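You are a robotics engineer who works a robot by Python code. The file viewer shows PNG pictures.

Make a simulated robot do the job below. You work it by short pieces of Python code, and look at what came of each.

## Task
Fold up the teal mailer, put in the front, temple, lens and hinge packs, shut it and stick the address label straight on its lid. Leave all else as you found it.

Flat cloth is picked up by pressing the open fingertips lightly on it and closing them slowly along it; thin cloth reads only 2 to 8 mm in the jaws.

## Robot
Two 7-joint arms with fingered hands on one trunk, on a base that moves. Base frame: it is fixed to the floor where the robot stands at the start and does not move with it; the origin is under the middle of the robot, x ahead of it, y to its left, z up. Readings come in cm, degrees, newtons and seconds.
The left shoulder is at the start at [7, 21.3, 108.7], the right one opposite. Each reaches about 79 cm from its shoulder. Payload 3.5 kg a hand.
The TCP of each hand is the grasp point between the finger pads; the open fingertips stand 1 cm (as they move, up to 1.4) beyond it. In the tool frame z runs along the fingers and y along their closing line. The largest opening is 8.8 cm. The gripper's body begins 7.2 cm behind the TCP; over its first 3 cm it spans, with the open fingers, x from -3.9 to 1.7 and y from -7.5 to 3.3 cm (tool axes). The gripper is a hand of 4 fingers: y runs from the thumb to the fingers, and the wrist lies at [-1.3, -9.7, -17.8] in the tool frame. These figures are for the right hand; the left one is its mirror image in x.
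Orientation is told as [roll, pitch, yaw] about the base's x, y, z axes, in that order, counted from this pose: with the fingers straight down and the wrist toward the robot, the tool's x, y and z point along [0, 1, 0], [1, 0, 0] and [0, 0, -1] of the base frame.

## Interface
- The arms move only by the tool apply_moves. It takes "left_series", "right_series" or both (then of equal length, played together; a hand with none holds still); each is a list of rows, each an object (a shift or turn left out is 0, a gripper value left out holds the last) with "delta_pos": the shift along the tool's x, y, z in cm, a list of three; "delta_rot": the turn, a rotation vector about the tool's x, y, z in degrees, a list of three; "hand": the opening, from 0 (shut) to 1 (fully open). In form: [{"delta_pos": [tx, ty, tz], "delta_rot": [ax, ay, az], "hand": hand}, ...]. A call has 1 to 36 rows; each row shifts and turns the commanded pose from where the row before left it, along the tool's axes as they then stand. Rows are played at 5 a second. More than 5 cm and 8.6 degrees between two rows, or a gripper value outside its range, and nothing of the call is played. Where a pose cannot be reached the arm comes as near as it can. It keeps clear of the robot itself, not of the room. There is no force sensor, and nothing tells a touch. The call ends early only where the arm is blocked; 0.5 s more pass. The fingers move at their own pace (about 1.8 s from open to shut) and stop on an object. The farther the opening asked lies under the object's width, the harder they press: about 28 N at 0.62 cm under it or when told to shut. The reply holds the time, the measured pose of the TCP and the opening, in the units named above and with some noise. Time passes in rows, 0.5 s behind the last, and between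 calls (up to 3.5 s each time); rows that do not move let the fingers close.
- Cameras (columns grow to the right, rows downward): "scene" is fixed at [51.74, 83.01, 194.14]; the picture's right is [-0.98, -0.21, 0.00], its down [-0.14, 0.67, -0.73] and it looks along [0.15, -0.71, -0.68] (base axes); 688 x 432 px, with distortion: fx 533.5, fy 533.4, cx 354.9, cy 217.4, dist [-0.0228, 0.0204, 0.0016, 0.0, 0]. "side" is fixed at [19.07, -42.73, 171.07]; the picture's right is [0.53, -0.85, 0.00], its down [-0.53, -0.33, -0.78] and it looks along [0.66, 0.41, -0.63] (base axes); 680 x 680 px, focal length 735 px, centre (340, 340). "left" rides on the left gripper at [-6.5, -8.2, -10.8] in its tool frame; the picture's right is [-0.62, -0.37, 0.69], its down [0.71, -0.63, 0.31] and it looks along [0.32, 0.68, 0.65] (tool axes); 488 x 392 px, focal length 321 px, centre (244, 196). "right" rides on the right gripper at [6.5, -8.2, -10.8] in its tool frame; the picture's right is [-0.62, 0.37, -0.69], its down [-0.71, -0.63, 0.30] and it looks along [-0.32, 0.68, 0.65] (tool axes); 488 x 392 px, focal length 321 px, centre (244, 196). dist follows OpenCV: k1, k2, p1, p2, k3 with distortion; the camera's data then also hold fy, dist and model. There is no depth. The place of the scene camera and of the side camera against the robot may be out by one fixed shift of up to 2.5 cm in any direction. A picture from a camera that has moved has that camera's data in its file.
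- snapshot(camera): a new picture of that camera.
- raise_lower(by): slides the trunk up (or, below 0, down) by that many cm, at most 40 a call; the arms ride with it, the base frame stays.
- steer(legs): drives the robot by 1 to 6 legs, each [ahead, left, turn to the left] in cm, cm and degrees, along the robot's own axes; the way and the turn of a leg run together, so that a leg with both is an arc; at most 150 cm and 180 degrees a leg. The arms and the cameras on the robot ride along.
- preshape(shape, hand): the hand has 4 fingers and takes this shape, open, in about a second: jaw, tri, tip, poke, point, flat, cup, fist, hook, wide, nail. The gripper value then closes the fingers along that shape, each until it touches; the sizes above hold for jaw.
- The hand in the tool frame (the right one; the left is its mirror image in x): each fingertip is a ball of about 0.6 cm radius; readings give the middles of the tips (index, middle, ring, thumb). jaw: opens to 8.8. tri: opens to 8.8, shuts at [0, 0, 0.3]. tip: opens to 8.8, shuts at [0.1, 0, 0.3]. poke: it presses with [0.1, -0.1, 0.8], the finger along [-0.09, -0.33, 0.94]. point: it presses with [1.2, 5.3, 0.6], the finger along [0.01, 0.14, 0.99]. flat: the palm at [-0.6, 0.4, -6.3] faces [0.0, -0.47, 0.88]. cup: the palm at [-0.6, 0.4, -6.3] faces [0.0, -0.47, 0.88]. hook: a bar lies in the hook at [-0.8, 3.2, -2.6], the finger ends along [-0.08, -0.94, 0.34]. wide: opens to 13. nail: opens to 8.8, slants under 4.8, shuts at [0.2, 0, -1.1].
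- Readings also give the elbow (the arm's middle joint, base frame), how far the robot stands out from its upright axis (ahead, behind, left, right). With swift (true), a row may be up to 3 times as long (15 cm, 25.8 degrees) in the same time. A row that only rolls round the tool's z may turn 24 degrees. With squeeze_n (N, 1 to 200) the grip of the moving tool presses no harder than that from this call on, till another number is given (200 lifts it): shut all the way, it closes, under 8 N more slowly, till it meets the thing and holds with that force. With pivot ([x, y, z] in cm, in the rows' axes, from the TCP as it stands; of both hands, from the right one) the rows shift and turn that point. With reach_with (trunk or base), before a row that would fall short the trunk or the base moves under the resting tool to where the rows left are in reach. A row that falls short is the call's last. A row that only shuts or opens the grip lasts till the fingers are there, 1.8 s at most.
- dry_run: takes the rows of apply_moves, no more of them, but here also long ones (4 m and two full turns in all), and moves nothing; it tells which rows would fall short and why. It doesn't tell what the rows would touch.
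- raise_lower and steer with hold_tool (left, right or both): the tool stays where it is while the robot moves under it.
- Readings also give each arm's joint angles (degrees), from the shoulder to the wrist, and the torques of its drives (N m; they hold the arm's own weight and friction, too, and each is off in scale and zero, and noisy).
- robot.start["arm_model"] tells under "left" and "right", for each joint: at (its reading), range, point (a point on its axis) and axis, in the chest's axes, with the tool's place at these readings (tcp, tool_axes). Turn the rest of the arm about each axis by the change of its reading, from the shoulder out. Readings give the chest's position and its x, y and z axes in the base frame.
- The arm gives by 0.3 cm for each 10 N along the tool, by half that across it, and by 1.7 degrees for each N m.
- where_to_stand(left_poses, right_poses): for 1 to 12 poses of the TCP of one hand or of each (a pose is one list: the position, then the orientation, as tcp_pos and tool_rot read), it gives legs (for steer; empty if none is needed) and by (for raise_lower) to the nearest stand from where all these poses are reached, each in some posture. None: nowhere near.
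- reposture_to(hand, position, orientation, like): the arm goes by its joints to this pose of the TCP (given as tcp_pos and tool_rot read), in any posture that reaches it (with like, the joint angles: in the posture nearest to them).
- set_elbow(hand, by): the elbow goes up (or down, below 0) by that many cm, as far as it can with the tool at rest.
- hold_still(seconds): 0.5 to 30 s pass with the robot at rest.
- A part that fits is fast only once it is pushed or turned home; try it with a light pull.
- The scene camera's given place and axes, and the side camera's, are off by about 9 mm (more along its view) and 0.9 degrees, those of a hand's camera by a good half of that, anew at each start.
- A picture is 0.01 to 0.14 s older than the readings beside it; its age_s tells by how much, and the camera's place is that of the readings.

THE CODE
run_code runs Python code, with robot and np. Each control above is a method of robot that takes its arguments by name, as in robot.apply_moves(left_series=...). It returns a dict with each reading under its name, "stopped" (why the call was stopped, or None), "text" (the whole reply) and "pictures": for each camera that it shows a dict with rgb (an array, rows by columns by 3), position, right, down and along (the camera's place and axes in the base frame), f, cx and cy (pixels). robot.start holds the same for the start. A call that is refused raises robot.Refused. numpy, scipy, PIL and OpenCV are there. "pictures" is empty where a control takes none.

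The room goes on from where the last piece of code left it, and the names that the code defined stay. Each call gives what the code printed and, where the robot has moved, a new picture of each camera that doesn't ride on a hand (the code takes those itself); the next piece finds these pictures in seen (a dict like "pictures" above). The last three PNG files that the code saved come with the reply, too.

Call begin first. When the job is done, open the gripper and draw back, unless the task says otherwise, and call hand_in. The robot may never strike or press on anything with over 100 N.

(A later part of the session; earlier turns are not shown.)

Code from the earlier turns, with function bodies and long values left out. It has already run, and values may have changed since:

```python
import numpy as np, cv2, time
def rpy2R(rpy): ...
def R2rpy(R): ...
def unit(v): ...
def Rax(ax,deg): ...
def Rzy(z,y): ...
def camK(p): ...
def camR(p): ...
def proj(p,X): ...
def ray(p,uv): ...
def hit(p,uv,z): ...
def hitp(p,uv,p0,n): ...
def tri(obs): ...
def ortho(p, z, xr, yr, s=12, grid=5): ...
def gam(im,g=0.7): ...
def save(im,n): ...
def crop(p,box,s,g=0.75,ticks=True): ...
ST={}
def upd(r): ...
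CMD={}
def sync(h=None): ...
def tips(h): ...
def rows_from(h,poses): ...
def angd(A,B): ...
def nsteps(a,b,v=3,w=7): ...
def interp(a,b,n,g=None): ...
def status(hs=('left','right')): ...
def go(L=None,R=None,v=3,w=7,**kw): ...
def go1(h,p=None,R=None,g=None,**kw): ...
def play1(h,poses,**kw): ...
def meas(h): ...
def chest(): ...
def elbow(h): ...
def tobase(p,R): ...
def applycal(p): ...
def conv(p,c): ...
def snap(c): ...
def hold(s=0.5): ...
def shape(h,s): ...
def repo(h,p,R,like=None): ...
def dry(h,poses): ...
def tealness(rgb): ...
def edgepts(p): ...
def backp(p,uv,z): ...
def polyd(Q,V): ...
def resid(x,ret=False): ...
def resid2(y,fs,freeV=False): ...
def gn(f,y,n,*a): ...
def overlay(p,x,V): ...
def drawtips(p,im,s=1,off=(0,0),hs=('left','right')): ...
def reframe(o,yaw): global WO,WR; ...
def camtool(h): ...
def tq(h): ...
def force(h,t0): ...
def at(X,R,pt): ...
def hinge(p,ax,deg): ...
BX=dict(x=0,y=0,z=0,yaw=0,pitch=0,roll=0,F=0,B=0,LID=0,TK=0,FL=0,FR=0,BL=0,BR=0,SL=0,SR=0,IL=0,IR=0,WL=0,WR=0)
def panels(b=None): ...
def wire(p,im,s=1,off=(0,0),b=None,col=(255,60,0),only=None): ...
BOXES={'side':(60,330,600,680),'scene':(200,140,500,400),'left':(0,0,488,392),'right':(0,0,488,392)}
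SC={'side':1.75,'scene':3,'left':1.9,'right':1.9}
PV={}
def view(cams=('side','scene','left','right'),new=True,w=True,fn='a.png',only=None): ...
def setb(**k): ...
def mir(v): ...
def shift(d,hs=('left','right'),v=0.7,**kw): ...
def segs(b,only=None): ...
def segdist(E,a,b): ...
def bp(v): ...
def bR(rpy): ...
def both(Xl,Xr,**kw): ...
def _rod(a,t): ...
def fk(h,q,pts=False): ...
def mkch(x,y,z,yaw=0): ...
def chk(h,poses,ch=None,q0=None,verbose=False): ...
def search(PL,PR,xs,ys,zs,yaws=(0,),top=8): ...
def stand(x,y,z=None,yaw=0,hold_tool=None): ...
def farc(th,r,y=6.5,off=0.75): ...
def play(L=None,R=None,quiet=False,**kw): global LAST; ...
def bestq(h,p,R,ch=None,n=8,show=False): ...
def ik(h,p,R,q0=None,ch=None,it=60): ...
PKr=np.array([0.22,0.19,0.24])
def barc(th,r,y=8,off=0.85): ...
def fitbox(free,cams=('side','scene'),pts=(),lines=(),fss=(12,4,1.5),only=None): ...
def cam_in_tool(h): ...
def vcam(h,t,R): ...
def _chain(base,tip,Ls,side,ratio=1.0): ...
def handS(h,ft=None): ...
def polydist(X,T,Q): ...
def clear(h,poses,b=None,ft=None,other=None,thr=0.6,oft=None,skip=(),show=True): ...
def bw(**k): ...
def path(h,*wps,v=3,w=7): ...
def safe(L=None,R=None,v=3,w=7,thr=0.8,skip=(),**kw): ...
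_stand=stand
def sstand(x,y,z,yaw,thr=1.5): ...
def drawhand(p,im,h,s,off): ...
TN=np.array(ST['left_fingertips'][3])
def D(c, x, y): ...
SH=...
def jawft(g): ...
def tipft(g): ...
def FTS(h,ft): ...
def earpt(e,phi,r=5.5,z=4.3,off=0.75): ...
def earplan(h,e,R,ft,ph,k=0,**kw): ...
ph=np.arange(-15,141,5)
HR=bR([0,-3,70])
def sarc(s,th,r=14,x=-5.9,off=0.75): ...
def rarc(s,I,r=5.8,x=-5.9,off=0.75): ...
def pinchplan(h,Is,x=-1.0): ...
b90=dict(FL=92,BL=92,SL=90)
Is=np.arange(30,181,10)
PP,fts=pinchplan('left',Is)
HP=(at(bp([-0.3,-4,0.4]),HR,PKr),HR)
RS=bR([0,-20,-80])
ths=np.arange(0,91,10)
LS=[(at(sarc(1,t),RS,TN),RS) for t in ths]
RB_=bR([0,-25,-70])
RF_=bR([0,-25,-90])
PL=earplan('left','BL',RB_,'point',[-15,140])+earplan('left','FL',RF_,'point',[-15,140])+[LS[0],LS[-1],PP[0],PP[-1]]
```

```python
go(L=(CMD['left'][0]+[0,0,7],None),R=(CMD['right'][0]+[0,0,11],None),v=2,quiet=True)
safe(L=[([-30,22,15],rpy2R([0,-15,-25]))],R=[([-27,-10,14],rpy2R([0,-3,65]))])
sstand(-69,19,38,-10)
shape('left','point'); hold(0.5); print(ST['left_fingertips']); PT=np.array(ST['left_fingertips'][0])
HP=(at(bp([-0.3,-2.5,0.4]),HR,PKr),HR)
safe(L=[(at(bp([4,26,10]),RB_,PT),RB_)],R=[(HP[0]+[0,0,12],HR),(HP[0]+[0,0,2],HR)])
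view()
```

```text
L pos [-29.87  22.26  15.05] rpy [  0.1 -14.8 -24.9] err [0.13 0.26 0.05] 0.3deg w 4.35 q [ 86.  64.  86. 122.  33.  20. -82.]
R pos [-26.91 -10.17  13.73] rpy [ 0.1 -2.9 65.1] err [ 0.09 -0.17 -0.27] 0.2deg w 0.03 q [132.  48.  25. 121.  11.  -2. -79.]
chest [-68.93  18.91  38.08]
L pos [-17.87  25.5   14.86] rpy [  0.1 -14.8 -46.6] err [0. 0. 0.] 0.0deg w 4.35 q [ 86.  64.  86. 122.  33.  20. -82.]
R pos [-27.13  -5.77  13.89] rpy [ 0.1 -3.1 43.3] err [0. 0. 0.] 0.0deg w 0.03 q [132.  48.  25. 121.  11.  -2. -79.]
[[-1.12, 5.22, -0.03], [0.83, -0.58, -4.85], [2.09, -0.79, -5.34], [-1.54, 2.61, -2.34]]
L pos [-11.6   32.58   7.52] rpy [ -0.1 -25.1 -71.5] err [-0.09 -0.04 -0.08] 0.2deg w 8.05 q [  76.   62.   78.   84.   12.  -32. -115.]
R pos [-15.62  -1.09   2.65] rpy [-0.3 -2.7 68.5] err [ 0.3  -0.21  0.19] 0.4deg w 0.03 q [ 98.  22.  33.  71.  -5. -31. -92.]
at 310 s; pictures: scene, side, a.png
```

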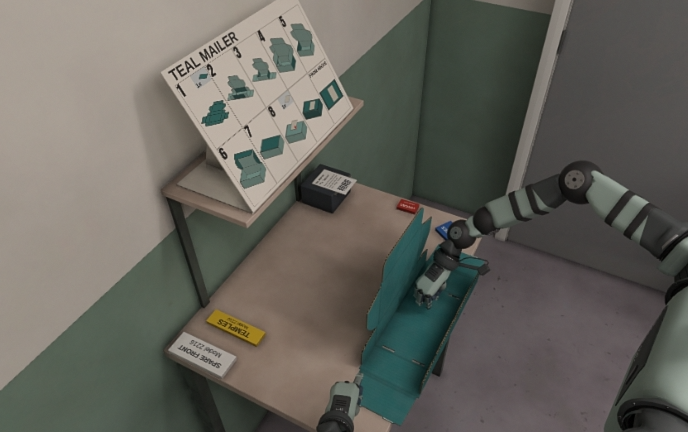

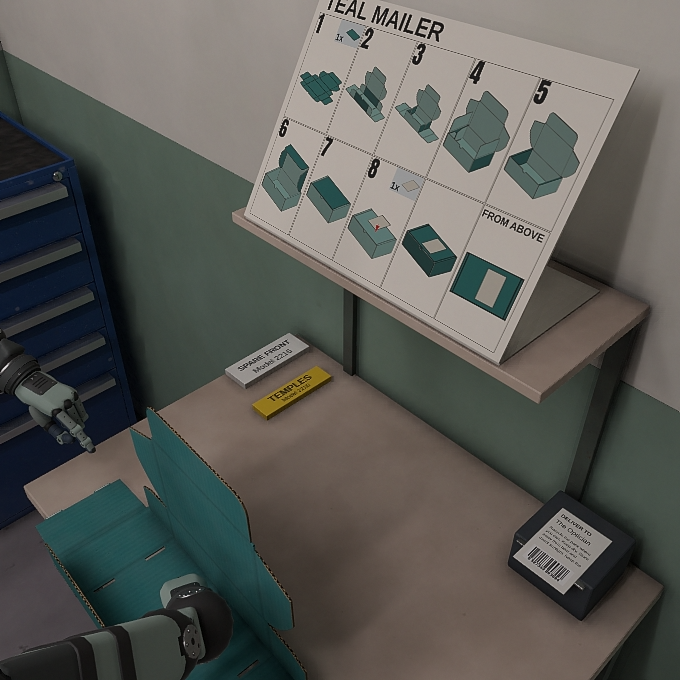

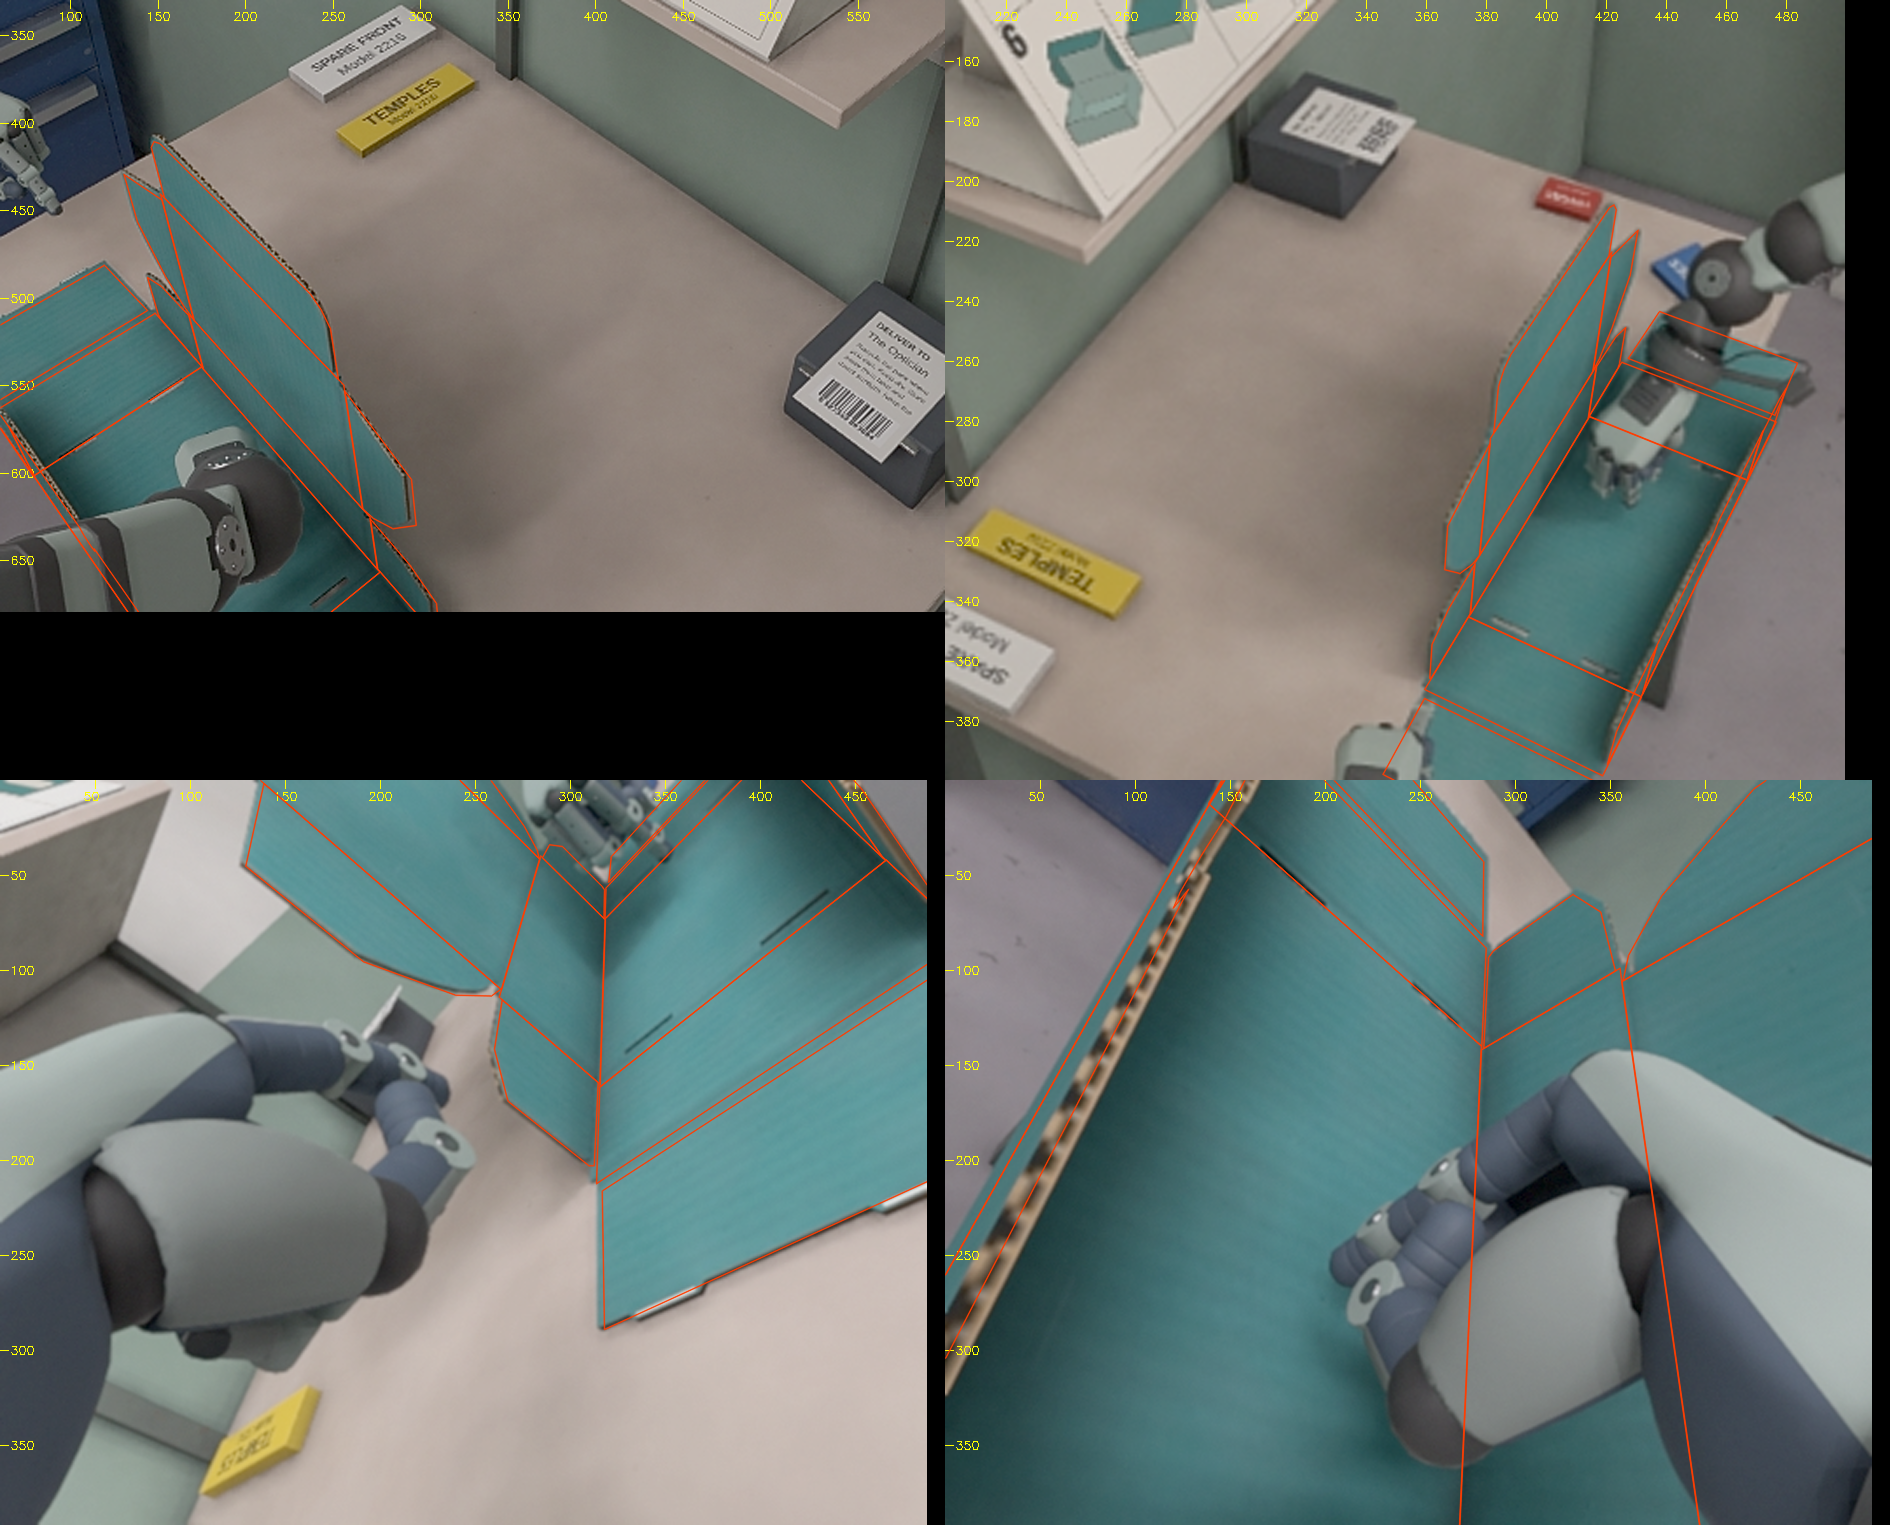

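```python
def holdat(h,X,R,z=-0.35):
    P=FTS(h,'poke')[0]; t=tq(h); go1(h,at(bp([X[0],X[1],z]),R,P),R,v=0.6,quiet=True); print('hold',force(h,t),tips(h)[0])
holdat('right',[-0.3,-2.5],HR)
RP=bR([0,-30,-45])
def lidpt(th,r=12.5,y=7.5,off=0.8):
    t=np.radians(th); return bp([7.45+r*np.cos(t)-off*np.sin(t),y,-0.12+r*np.sin(t)+off*np.cos(t)])
safe(L=[(at(bp([0,16,13]),RP,PT),RP),(at(lidpt(99),RP,PT),RP)])
go1('left',at(lidpt(79),RP,PT),v=0.6); a=snap('side'); 
go1('left',at(lidpt(102),RP,PT),v=0.8,quiet=True); hold(0.5)
PV['side']=a; setb(B=80); fitbox(['B'],('side',),fss=(8,3,1.5))
setb(B=88); view(); fitbox(['B'],('side','scene'),fss=(8,3,1.5)); view(new=False)
```

```text
hold [-2.84 -1.05 24.15] [-16.07  -0.78   0.63]
L pos [-13.12  13.04   9.38] rpy [  0.1 -30.3 -46.5] err [-0.02 -0.27  0.09] 0.3deg w 8.05 q [  67.   43.   84.  103.   -2.   27. -103.]
L pos [-8.84 12.91  9.8 ] rpy [  0.  -30.3 -46.5] err [-0.08 -0.29  0.3 ] 0.3deg w 8.05 q [  70.   39.   86.   94.    2.   20. -100.]
{'B': 79.54} rms 0.97
{'B': 79.5} rms 0.74
at 320 s; pictures: scene, side, a.png
```

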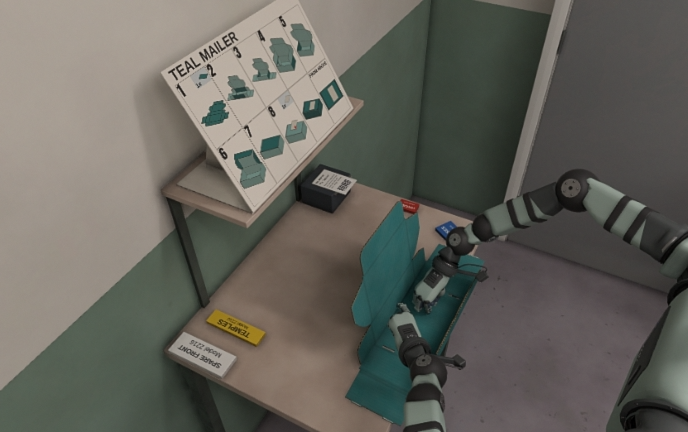

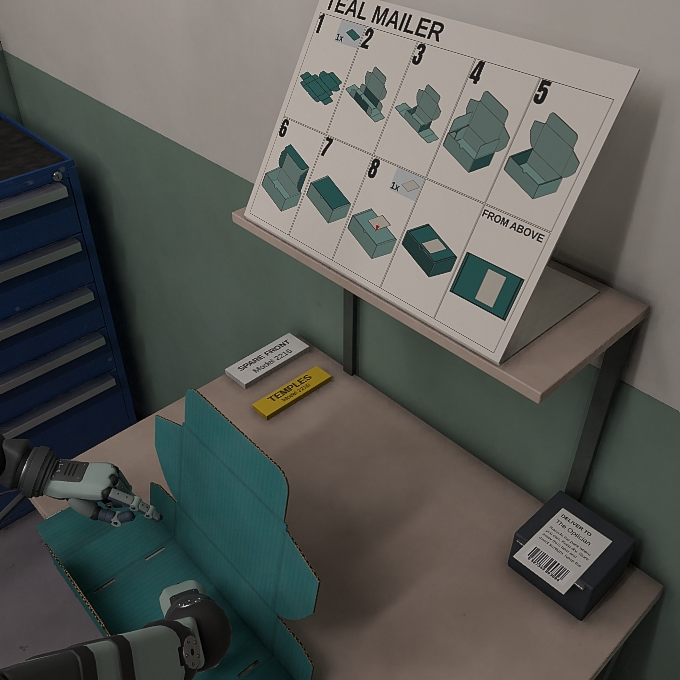

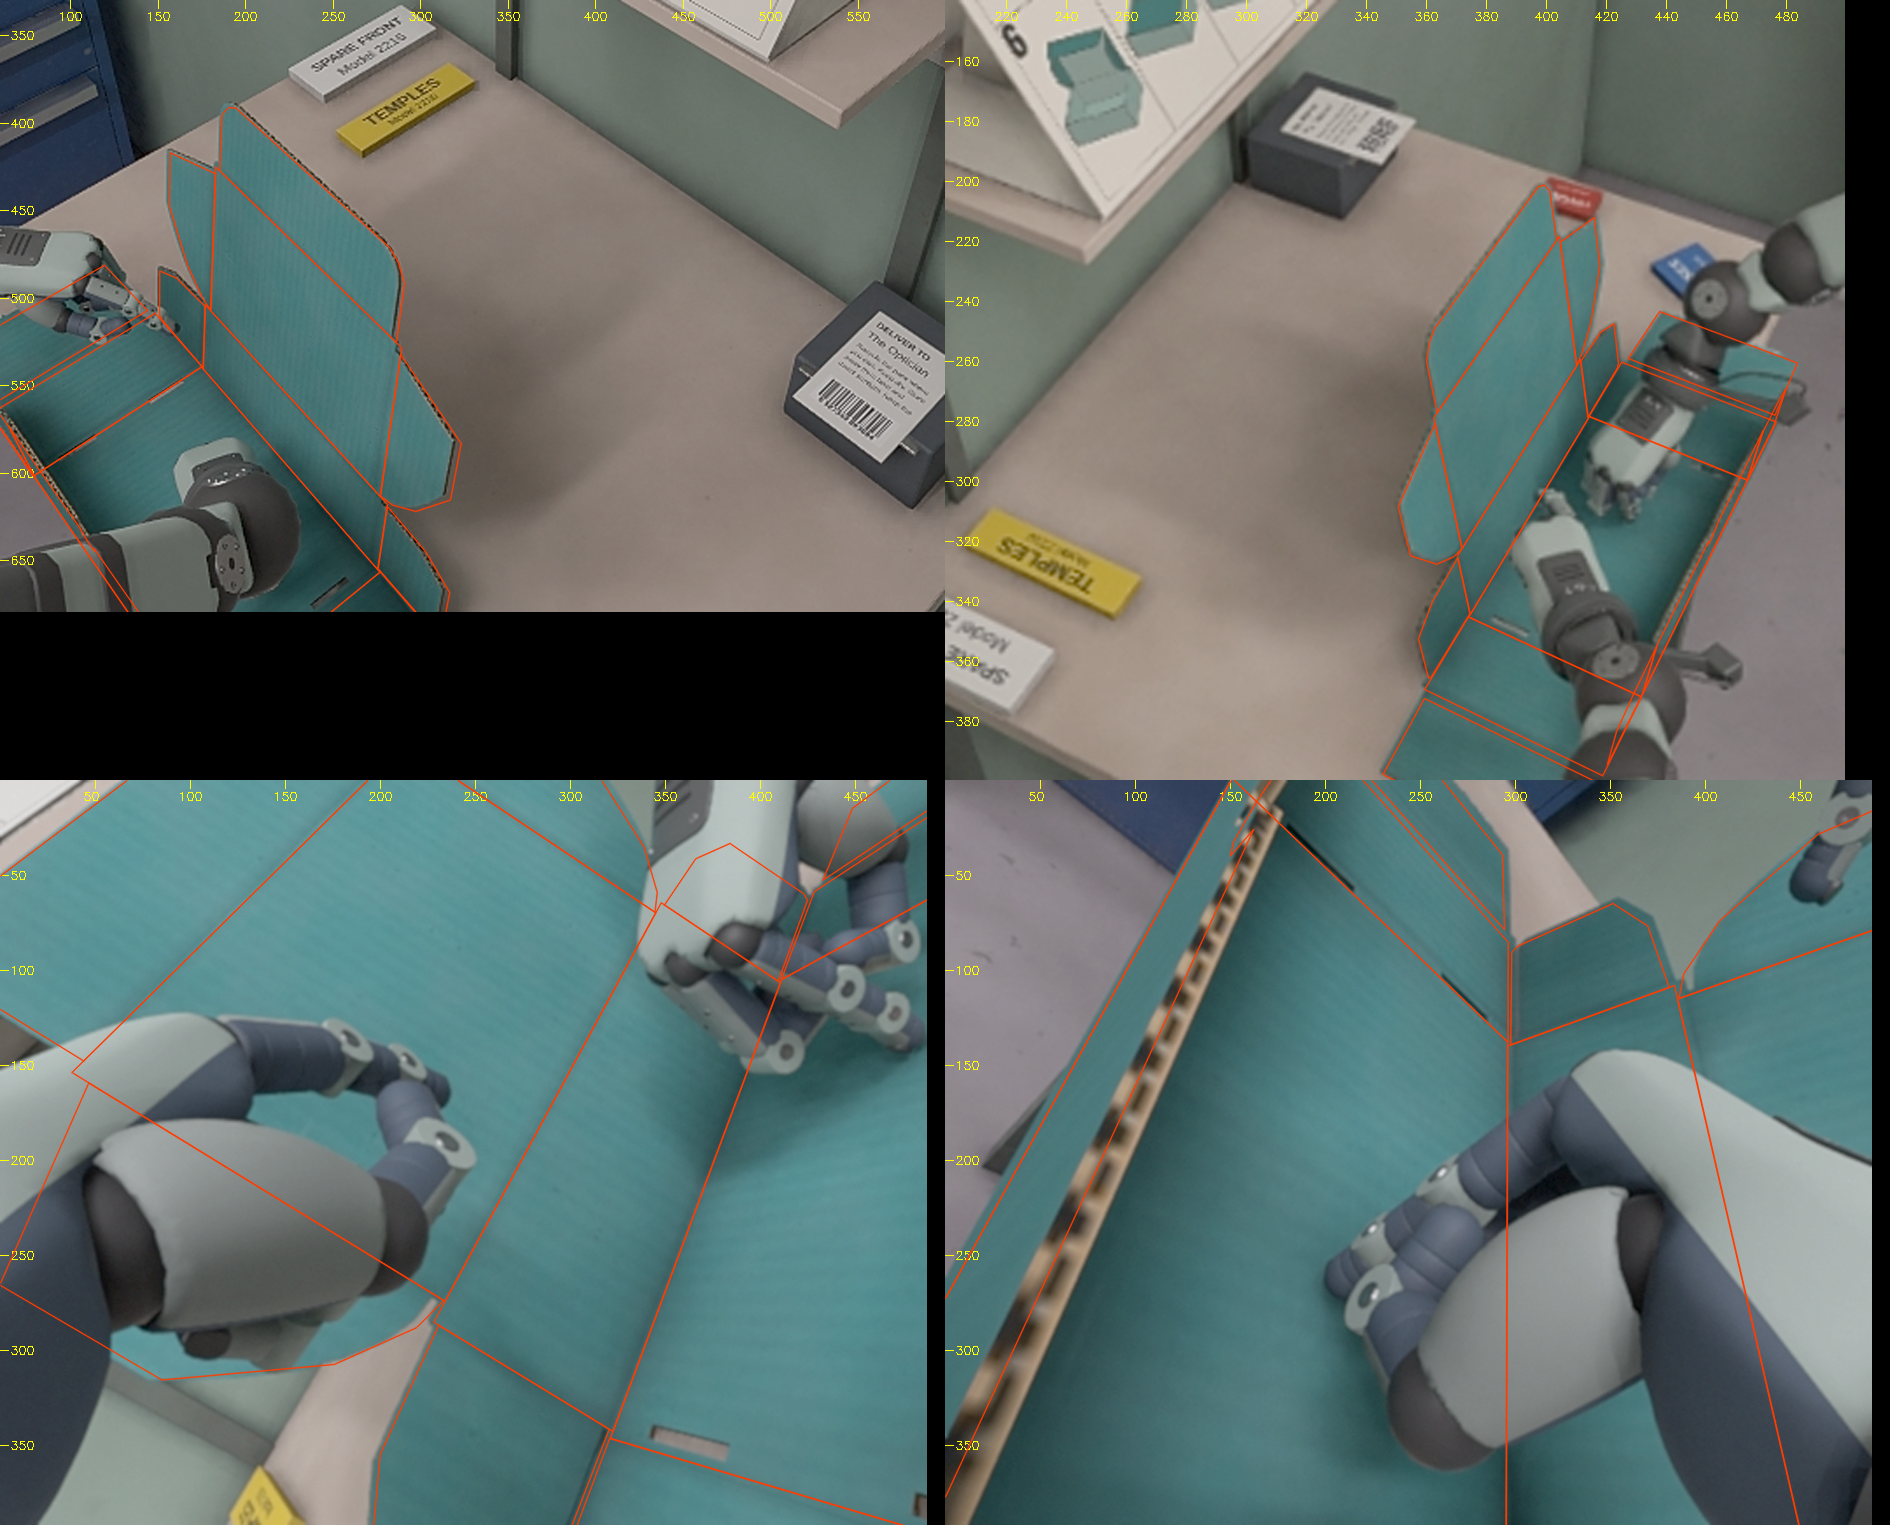

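```python
ph=np.arange(-25,146,5); ps=earplan('left','BL',RB_,[[1.12,5.1,0.1]],ph)
safe(L=[(at(bp([2,22,11]),RP,PT),RP),(at(bp([6,24,6]),RB_,PT),RB_),(at(bp([11,22,4.6]),RB_,PT),RB_),ps[0]],thr=0.3)
clear('left',ps,[bw(BL=max(0,p),B=90) for p in ph])
play1('left',ps[:22]); setb(BL=80,B=90); view(fn='b.png')
```

```text
left BL-thumbtip 0.1@12
Traceback (most recent call last):
  File "code60", line 3, in <module>
    safe(L=[(at(bp([2,22,11]),RP,PT),RP),(at(bp([6,24,6]),RB_,PT),RB_),(at(bp([11,22,4.6]),RB_,PT),RB_),ps[0]],thr=0.3)
    ~~~~^^^^^^^^^^^^^^^^^^^^^^^^^^^^^^^^^^^^^^^^^^^^^^^^^^^^^^^^^^^^^^^^^^^^^^^^^^^^^^^^^^^^^^^^^^^^^^^^^^^^^^^^^^^^^^^
RuntimeError: not clear, nothing moved
at 320 s; pictures: none, as the robot has not moved
```

```python
ph=np.arange(-25,146,5)
def earR(e,p):
    s=1 if e[1]=='L' else -1
    return bR([0,-25,-s*(np.interp(p,[0,90],[88,68]) if e[0]=='B' else 90)])
PT=np.array([-1.12,5.1,0.1])
ps=[(at(earpt('BL',p),earR('BL',p),PT),earR('BL',p)) for p in ph]; R1=ps[0][1]
safe(L=[(at(bp([2,22,11]),RP,PT),RP),(at(bp([6,24,6]),R1,PT),R1),(at(bp([11,22,4.6]),R1,PT),R1),ps[0]],thr=0.3)
clear('left',ps,[bw(BL=max(0,p),B=90) for p in ph])
play1('left',ps[:22]); setb(BL=80,B=90); view(fn='b.png')
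```

```text
NOTE {'left hand out of reach, approached as far as the arm can': 'row 14 (row 14: the arm is stretched; short by 3.0 cm and 0.0 degrees)'}
STOPPED None
L pos [-5.71 29.11  3.27] rpy [ -0.1 -25.3 -89.3] err [-1.93  6.53  1.2 ] 0.3deg w 8.05 q [  70.   24.   68.   18.    1.  -76. -114.]
R pos [-15.69  -0.81   0.9 ] rpy [-0.4 -3.5 68.8] err [0.23 0.01 1.17] 0.7deg w 0.03 q [ 95.  21.  33.  68.  -7. -31. -92.]
Traceback (most recent call last):
  File "code61", line 8, in <module>
    safe(L=[(at(bp([2,22,11]),RP,PT),RP),(at(bp([6,24,6]),R1,PT),R1),(at(bp([11,22,4.6]),R1,PT),R1),ps[0]],thr=0.3)
    ~~~~^^^^^^^^^^^^^^^^^^^^^^^^^^^^^^^^^^^^^^^^^^^^^^^^^^^^^^^^^^^^^^^^^^^^^^^^^^^^^^^^^^^^^^^^^^^^^^^^^^^^^^^^^^^
  File "code29", line 17, in play
    print('STOPPED',r['stopped']); status(); sync(); raise RuntimeError('stopped')
                                                     ^^^^^^^^^^^^^^^^^^^^^^^^^^^^^
RuntimeError: stopped
at 323 s; pictures: scene, side
```

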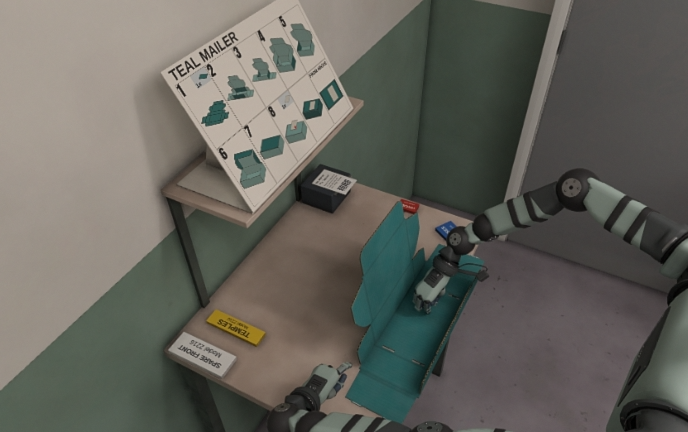

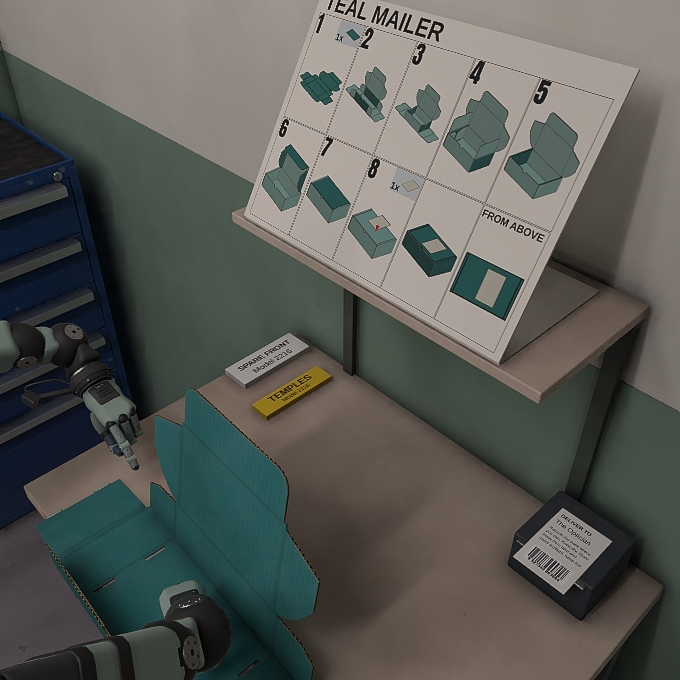

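```python
go1('right',HP[0]+[0,0,2],HR,v=1,quiet=True)
_stand(-63,20,35,-12,hold_tool='both')
go1('right',HP[0]+[0,0,1.5],HR,quiet=True); holdat('right',[-0.3,-2.5],HR)
safe(L=[(at(bp([11,21,4.6]),R1,PT),R1),ps[0]],thr=0.3)
clear('left',ps,[bw(BL=max(0,p),B=90) for p in ph])
play1('left',ps[:22]); setb(BL=80,B=90); view(fn='b.png')
```

```text
chest [-63.03  20.09  35.17]
L pos [-5.46 28.97  3.23] rpy [ -0.1 -25.3 -89.5] err [0. 0. 0.] 0.0deg w 8.05 q [  83.   50.   62.   70.    3.  -50. -115.]
R pos [-16.21  -1.03   1.3 ] rpy [ 0.5 -2.5 68.3] err [0. 0. 0.] 0.0deg w 0.03 q [106.  27.  30.  89.  -4. -23. -94.]
hold [-2.24  2.66 20.18] [-16.09  -0.51   0.58]
L pos [-3.86 23.07  2.07] rpy [ -0.  -25.3 -89.5] err [-0.08  0.49  0.  ] 0.3deg w 8.05 q [  80.   39.   64.   62.    1.  -48. -111.]
left BL-index 0.0@5; BL-indextip -0.0@32
L pos [-13.24  20.63   2.5 ] rpy [  0.  -25.6 -70.1] err [0.37 0.72 0.43] 1.6deg w 0.0 q [  79.   56.   64.  106.   -3.   -3. -109.]
at 336 s; pictures: scene, side, b.png
```

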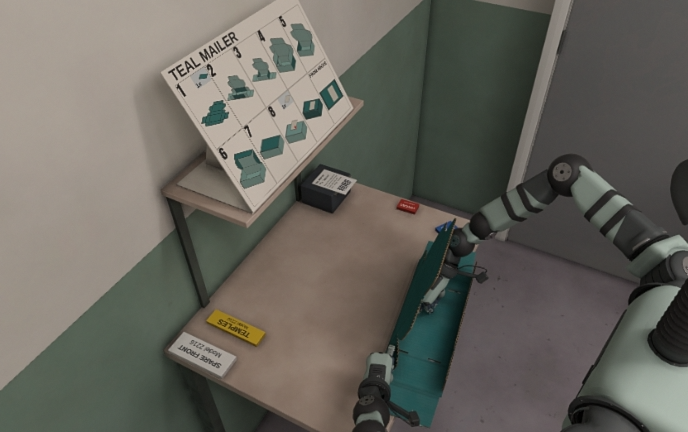

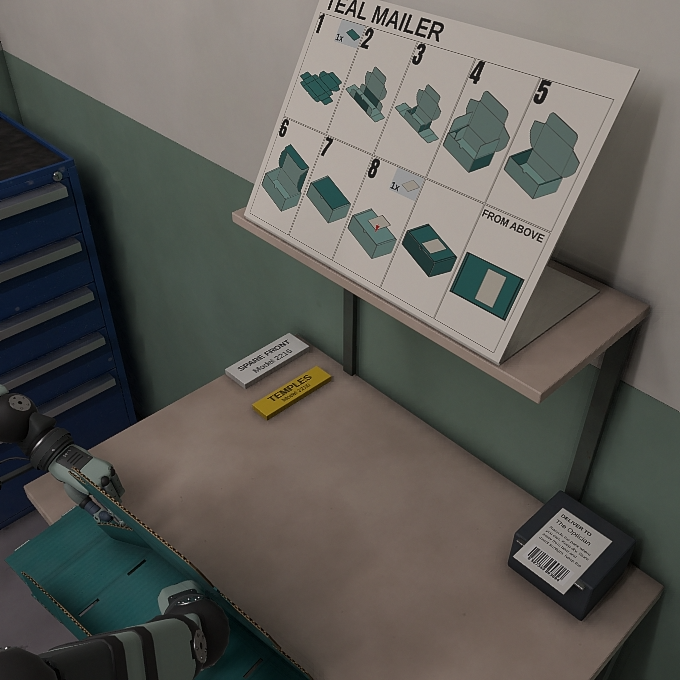

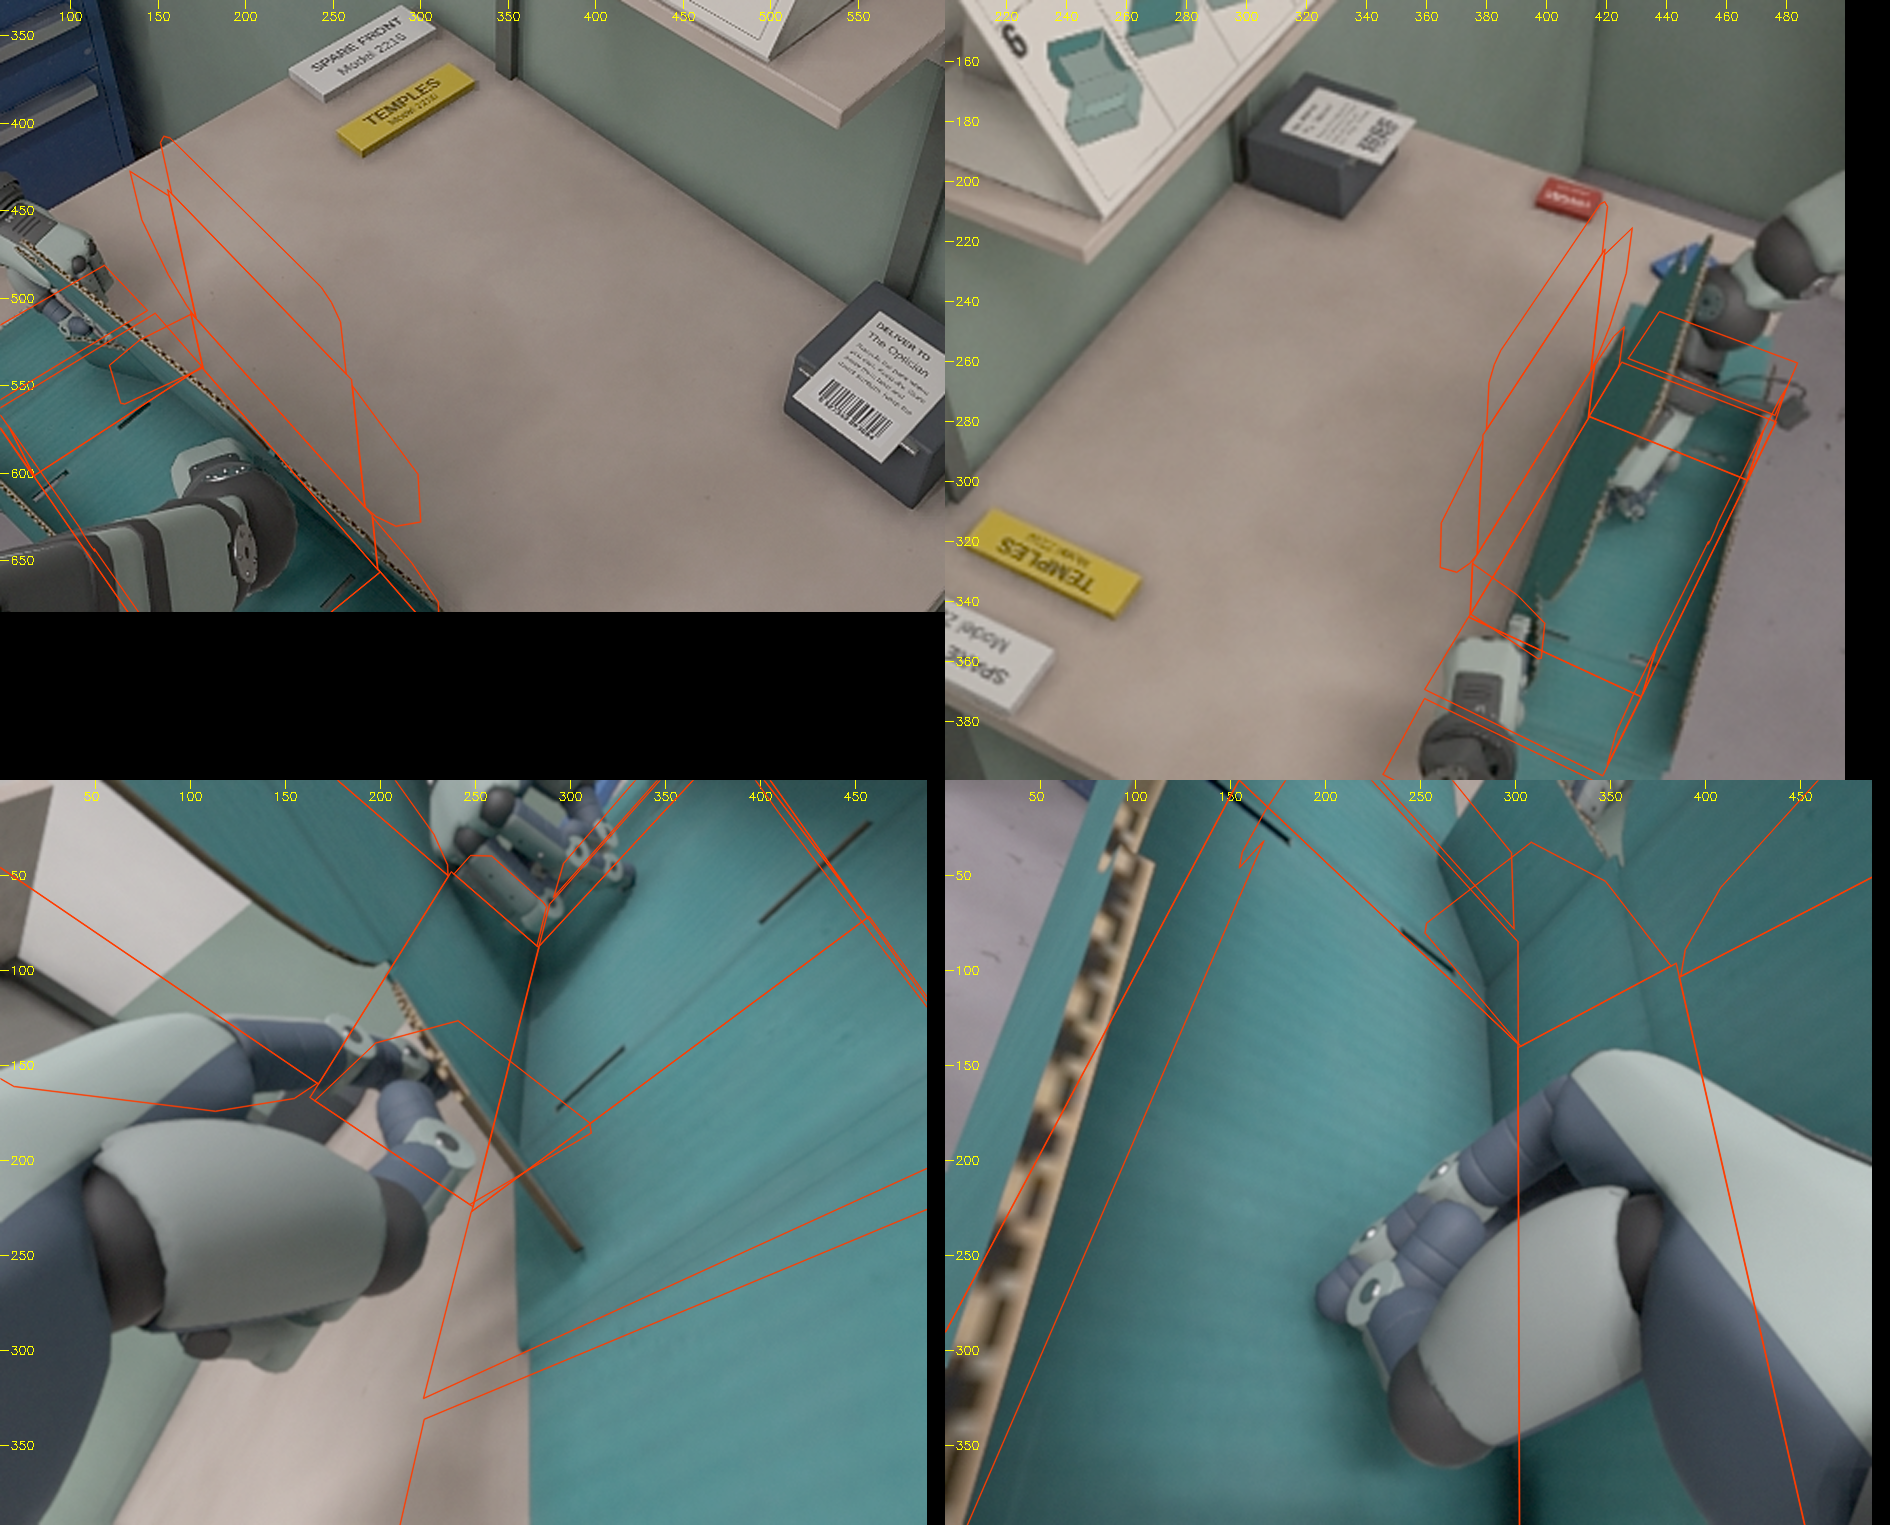

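```python
play1('left',ps[:21][::-1]); hold(0.5); print(ST['left_fingertips'],ST['right_fingertips'])
view(w=False)
```

```text
L pos [-3.82 22.95  2.19] rpy [  0.1 -25.1 -89.2] err [-0.05  0.37  0.12] 0.3deg w 0.0 q [  81.   40.   63.   62.   -0.  -47. -110.]
[[-1.24, 5.29, -0.03], [0.83, -0.58, -4.85], [2.09, -0.79, -5.34], [-1.54, 2.61, -2.34]] [[0.42, -1.1, -0.33], [-0.68, -0.32, -4.01], [-2.12, -0.57, -4.73], [0.56, -0.29, -3.44]]
at 342 s; pictures: scene, side, a.png
```

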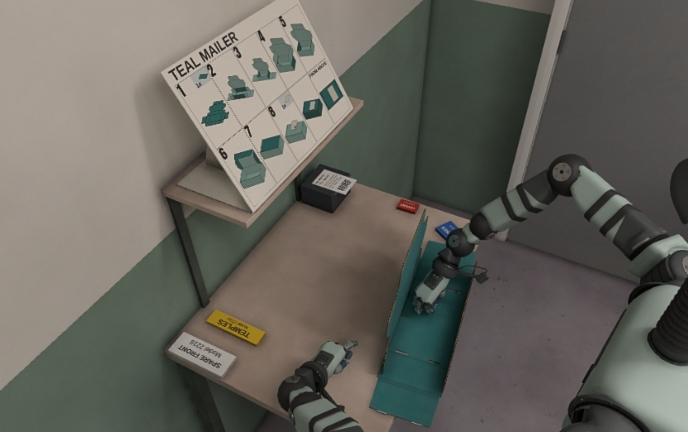

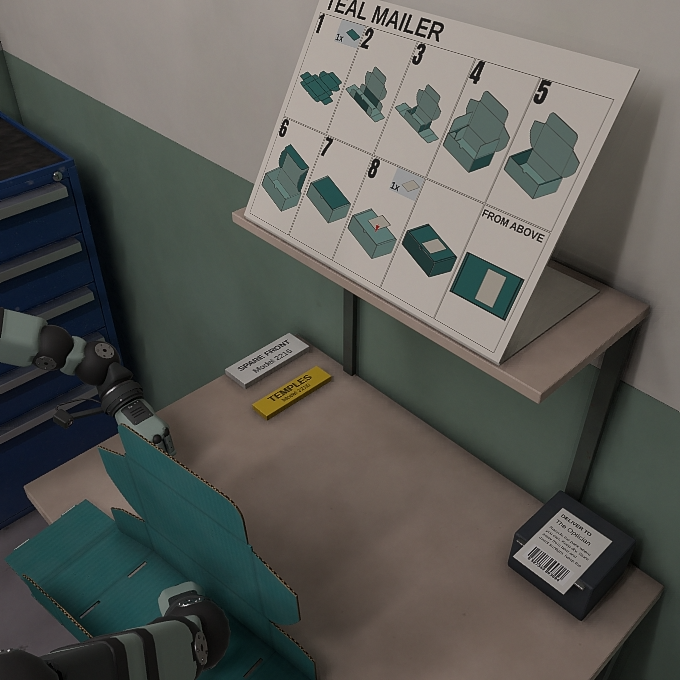

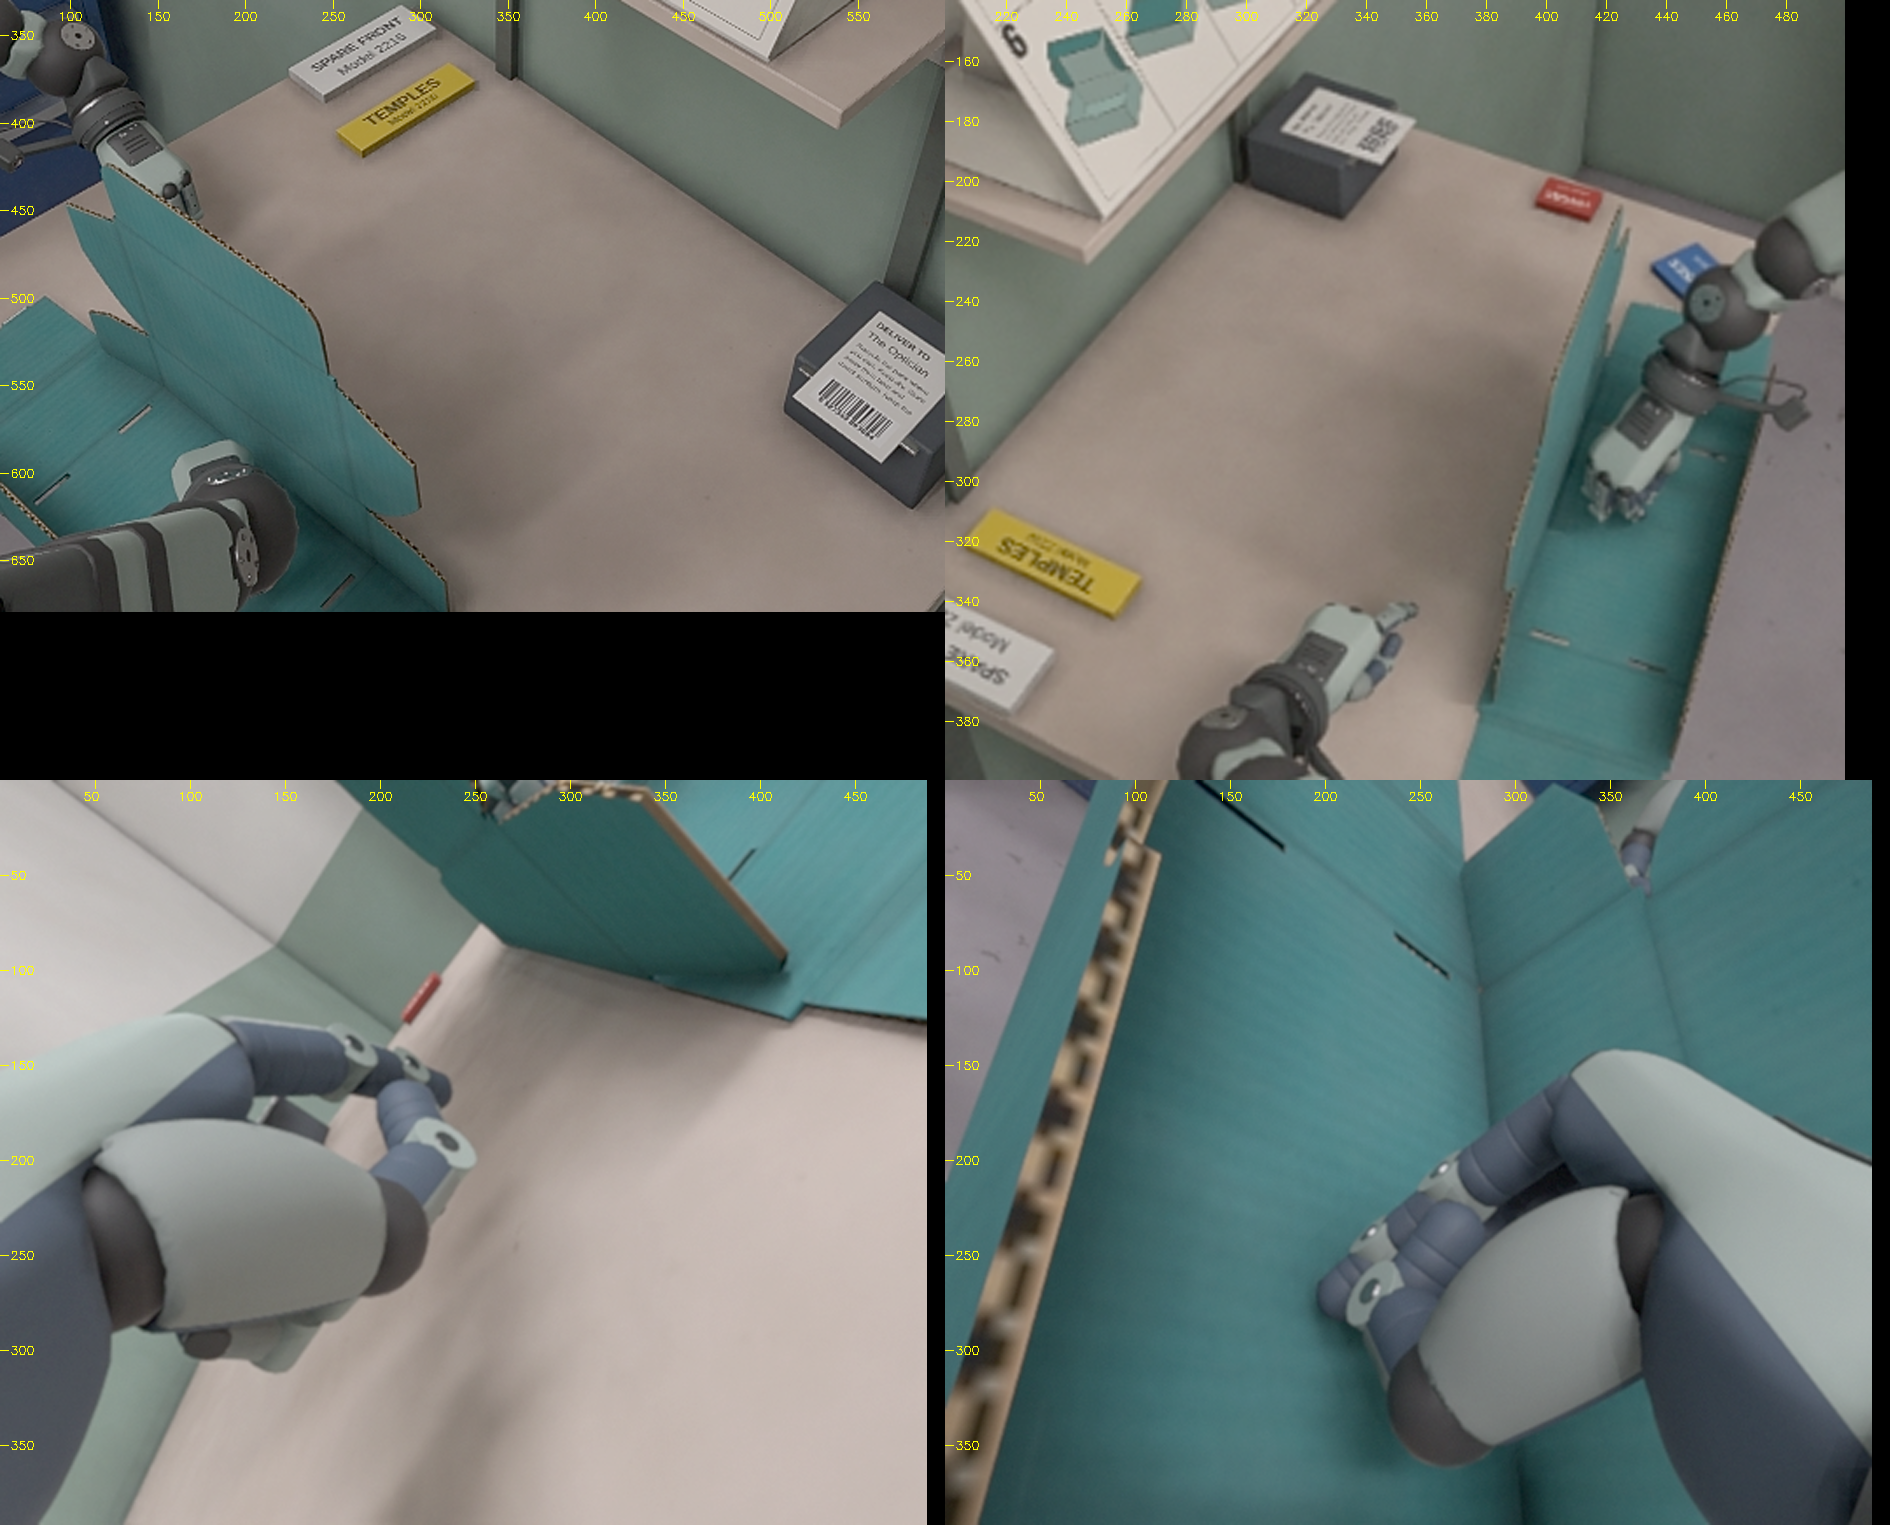

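```python
setb(x=-16.3,y=1.5,yaw=9,B=91,BL=14)
fitbox(['x','y','yaw','B'],('side','scene'),fss=(10,4,1.5))
fitbox(['BL'],(),pts=[D('side',90,312)+('BL',3),D('left',788,953)+('BL',2),D('left',647,795)+('BL',3)])
view(new=False)
```

```text
{'x': -16.88, 'y': 1.02, 'yaw': 7.85, 'B': 85.55} rms 0.82
{'BL': 12.82} rms 2.34
at 342 s; pictures: a.png
```

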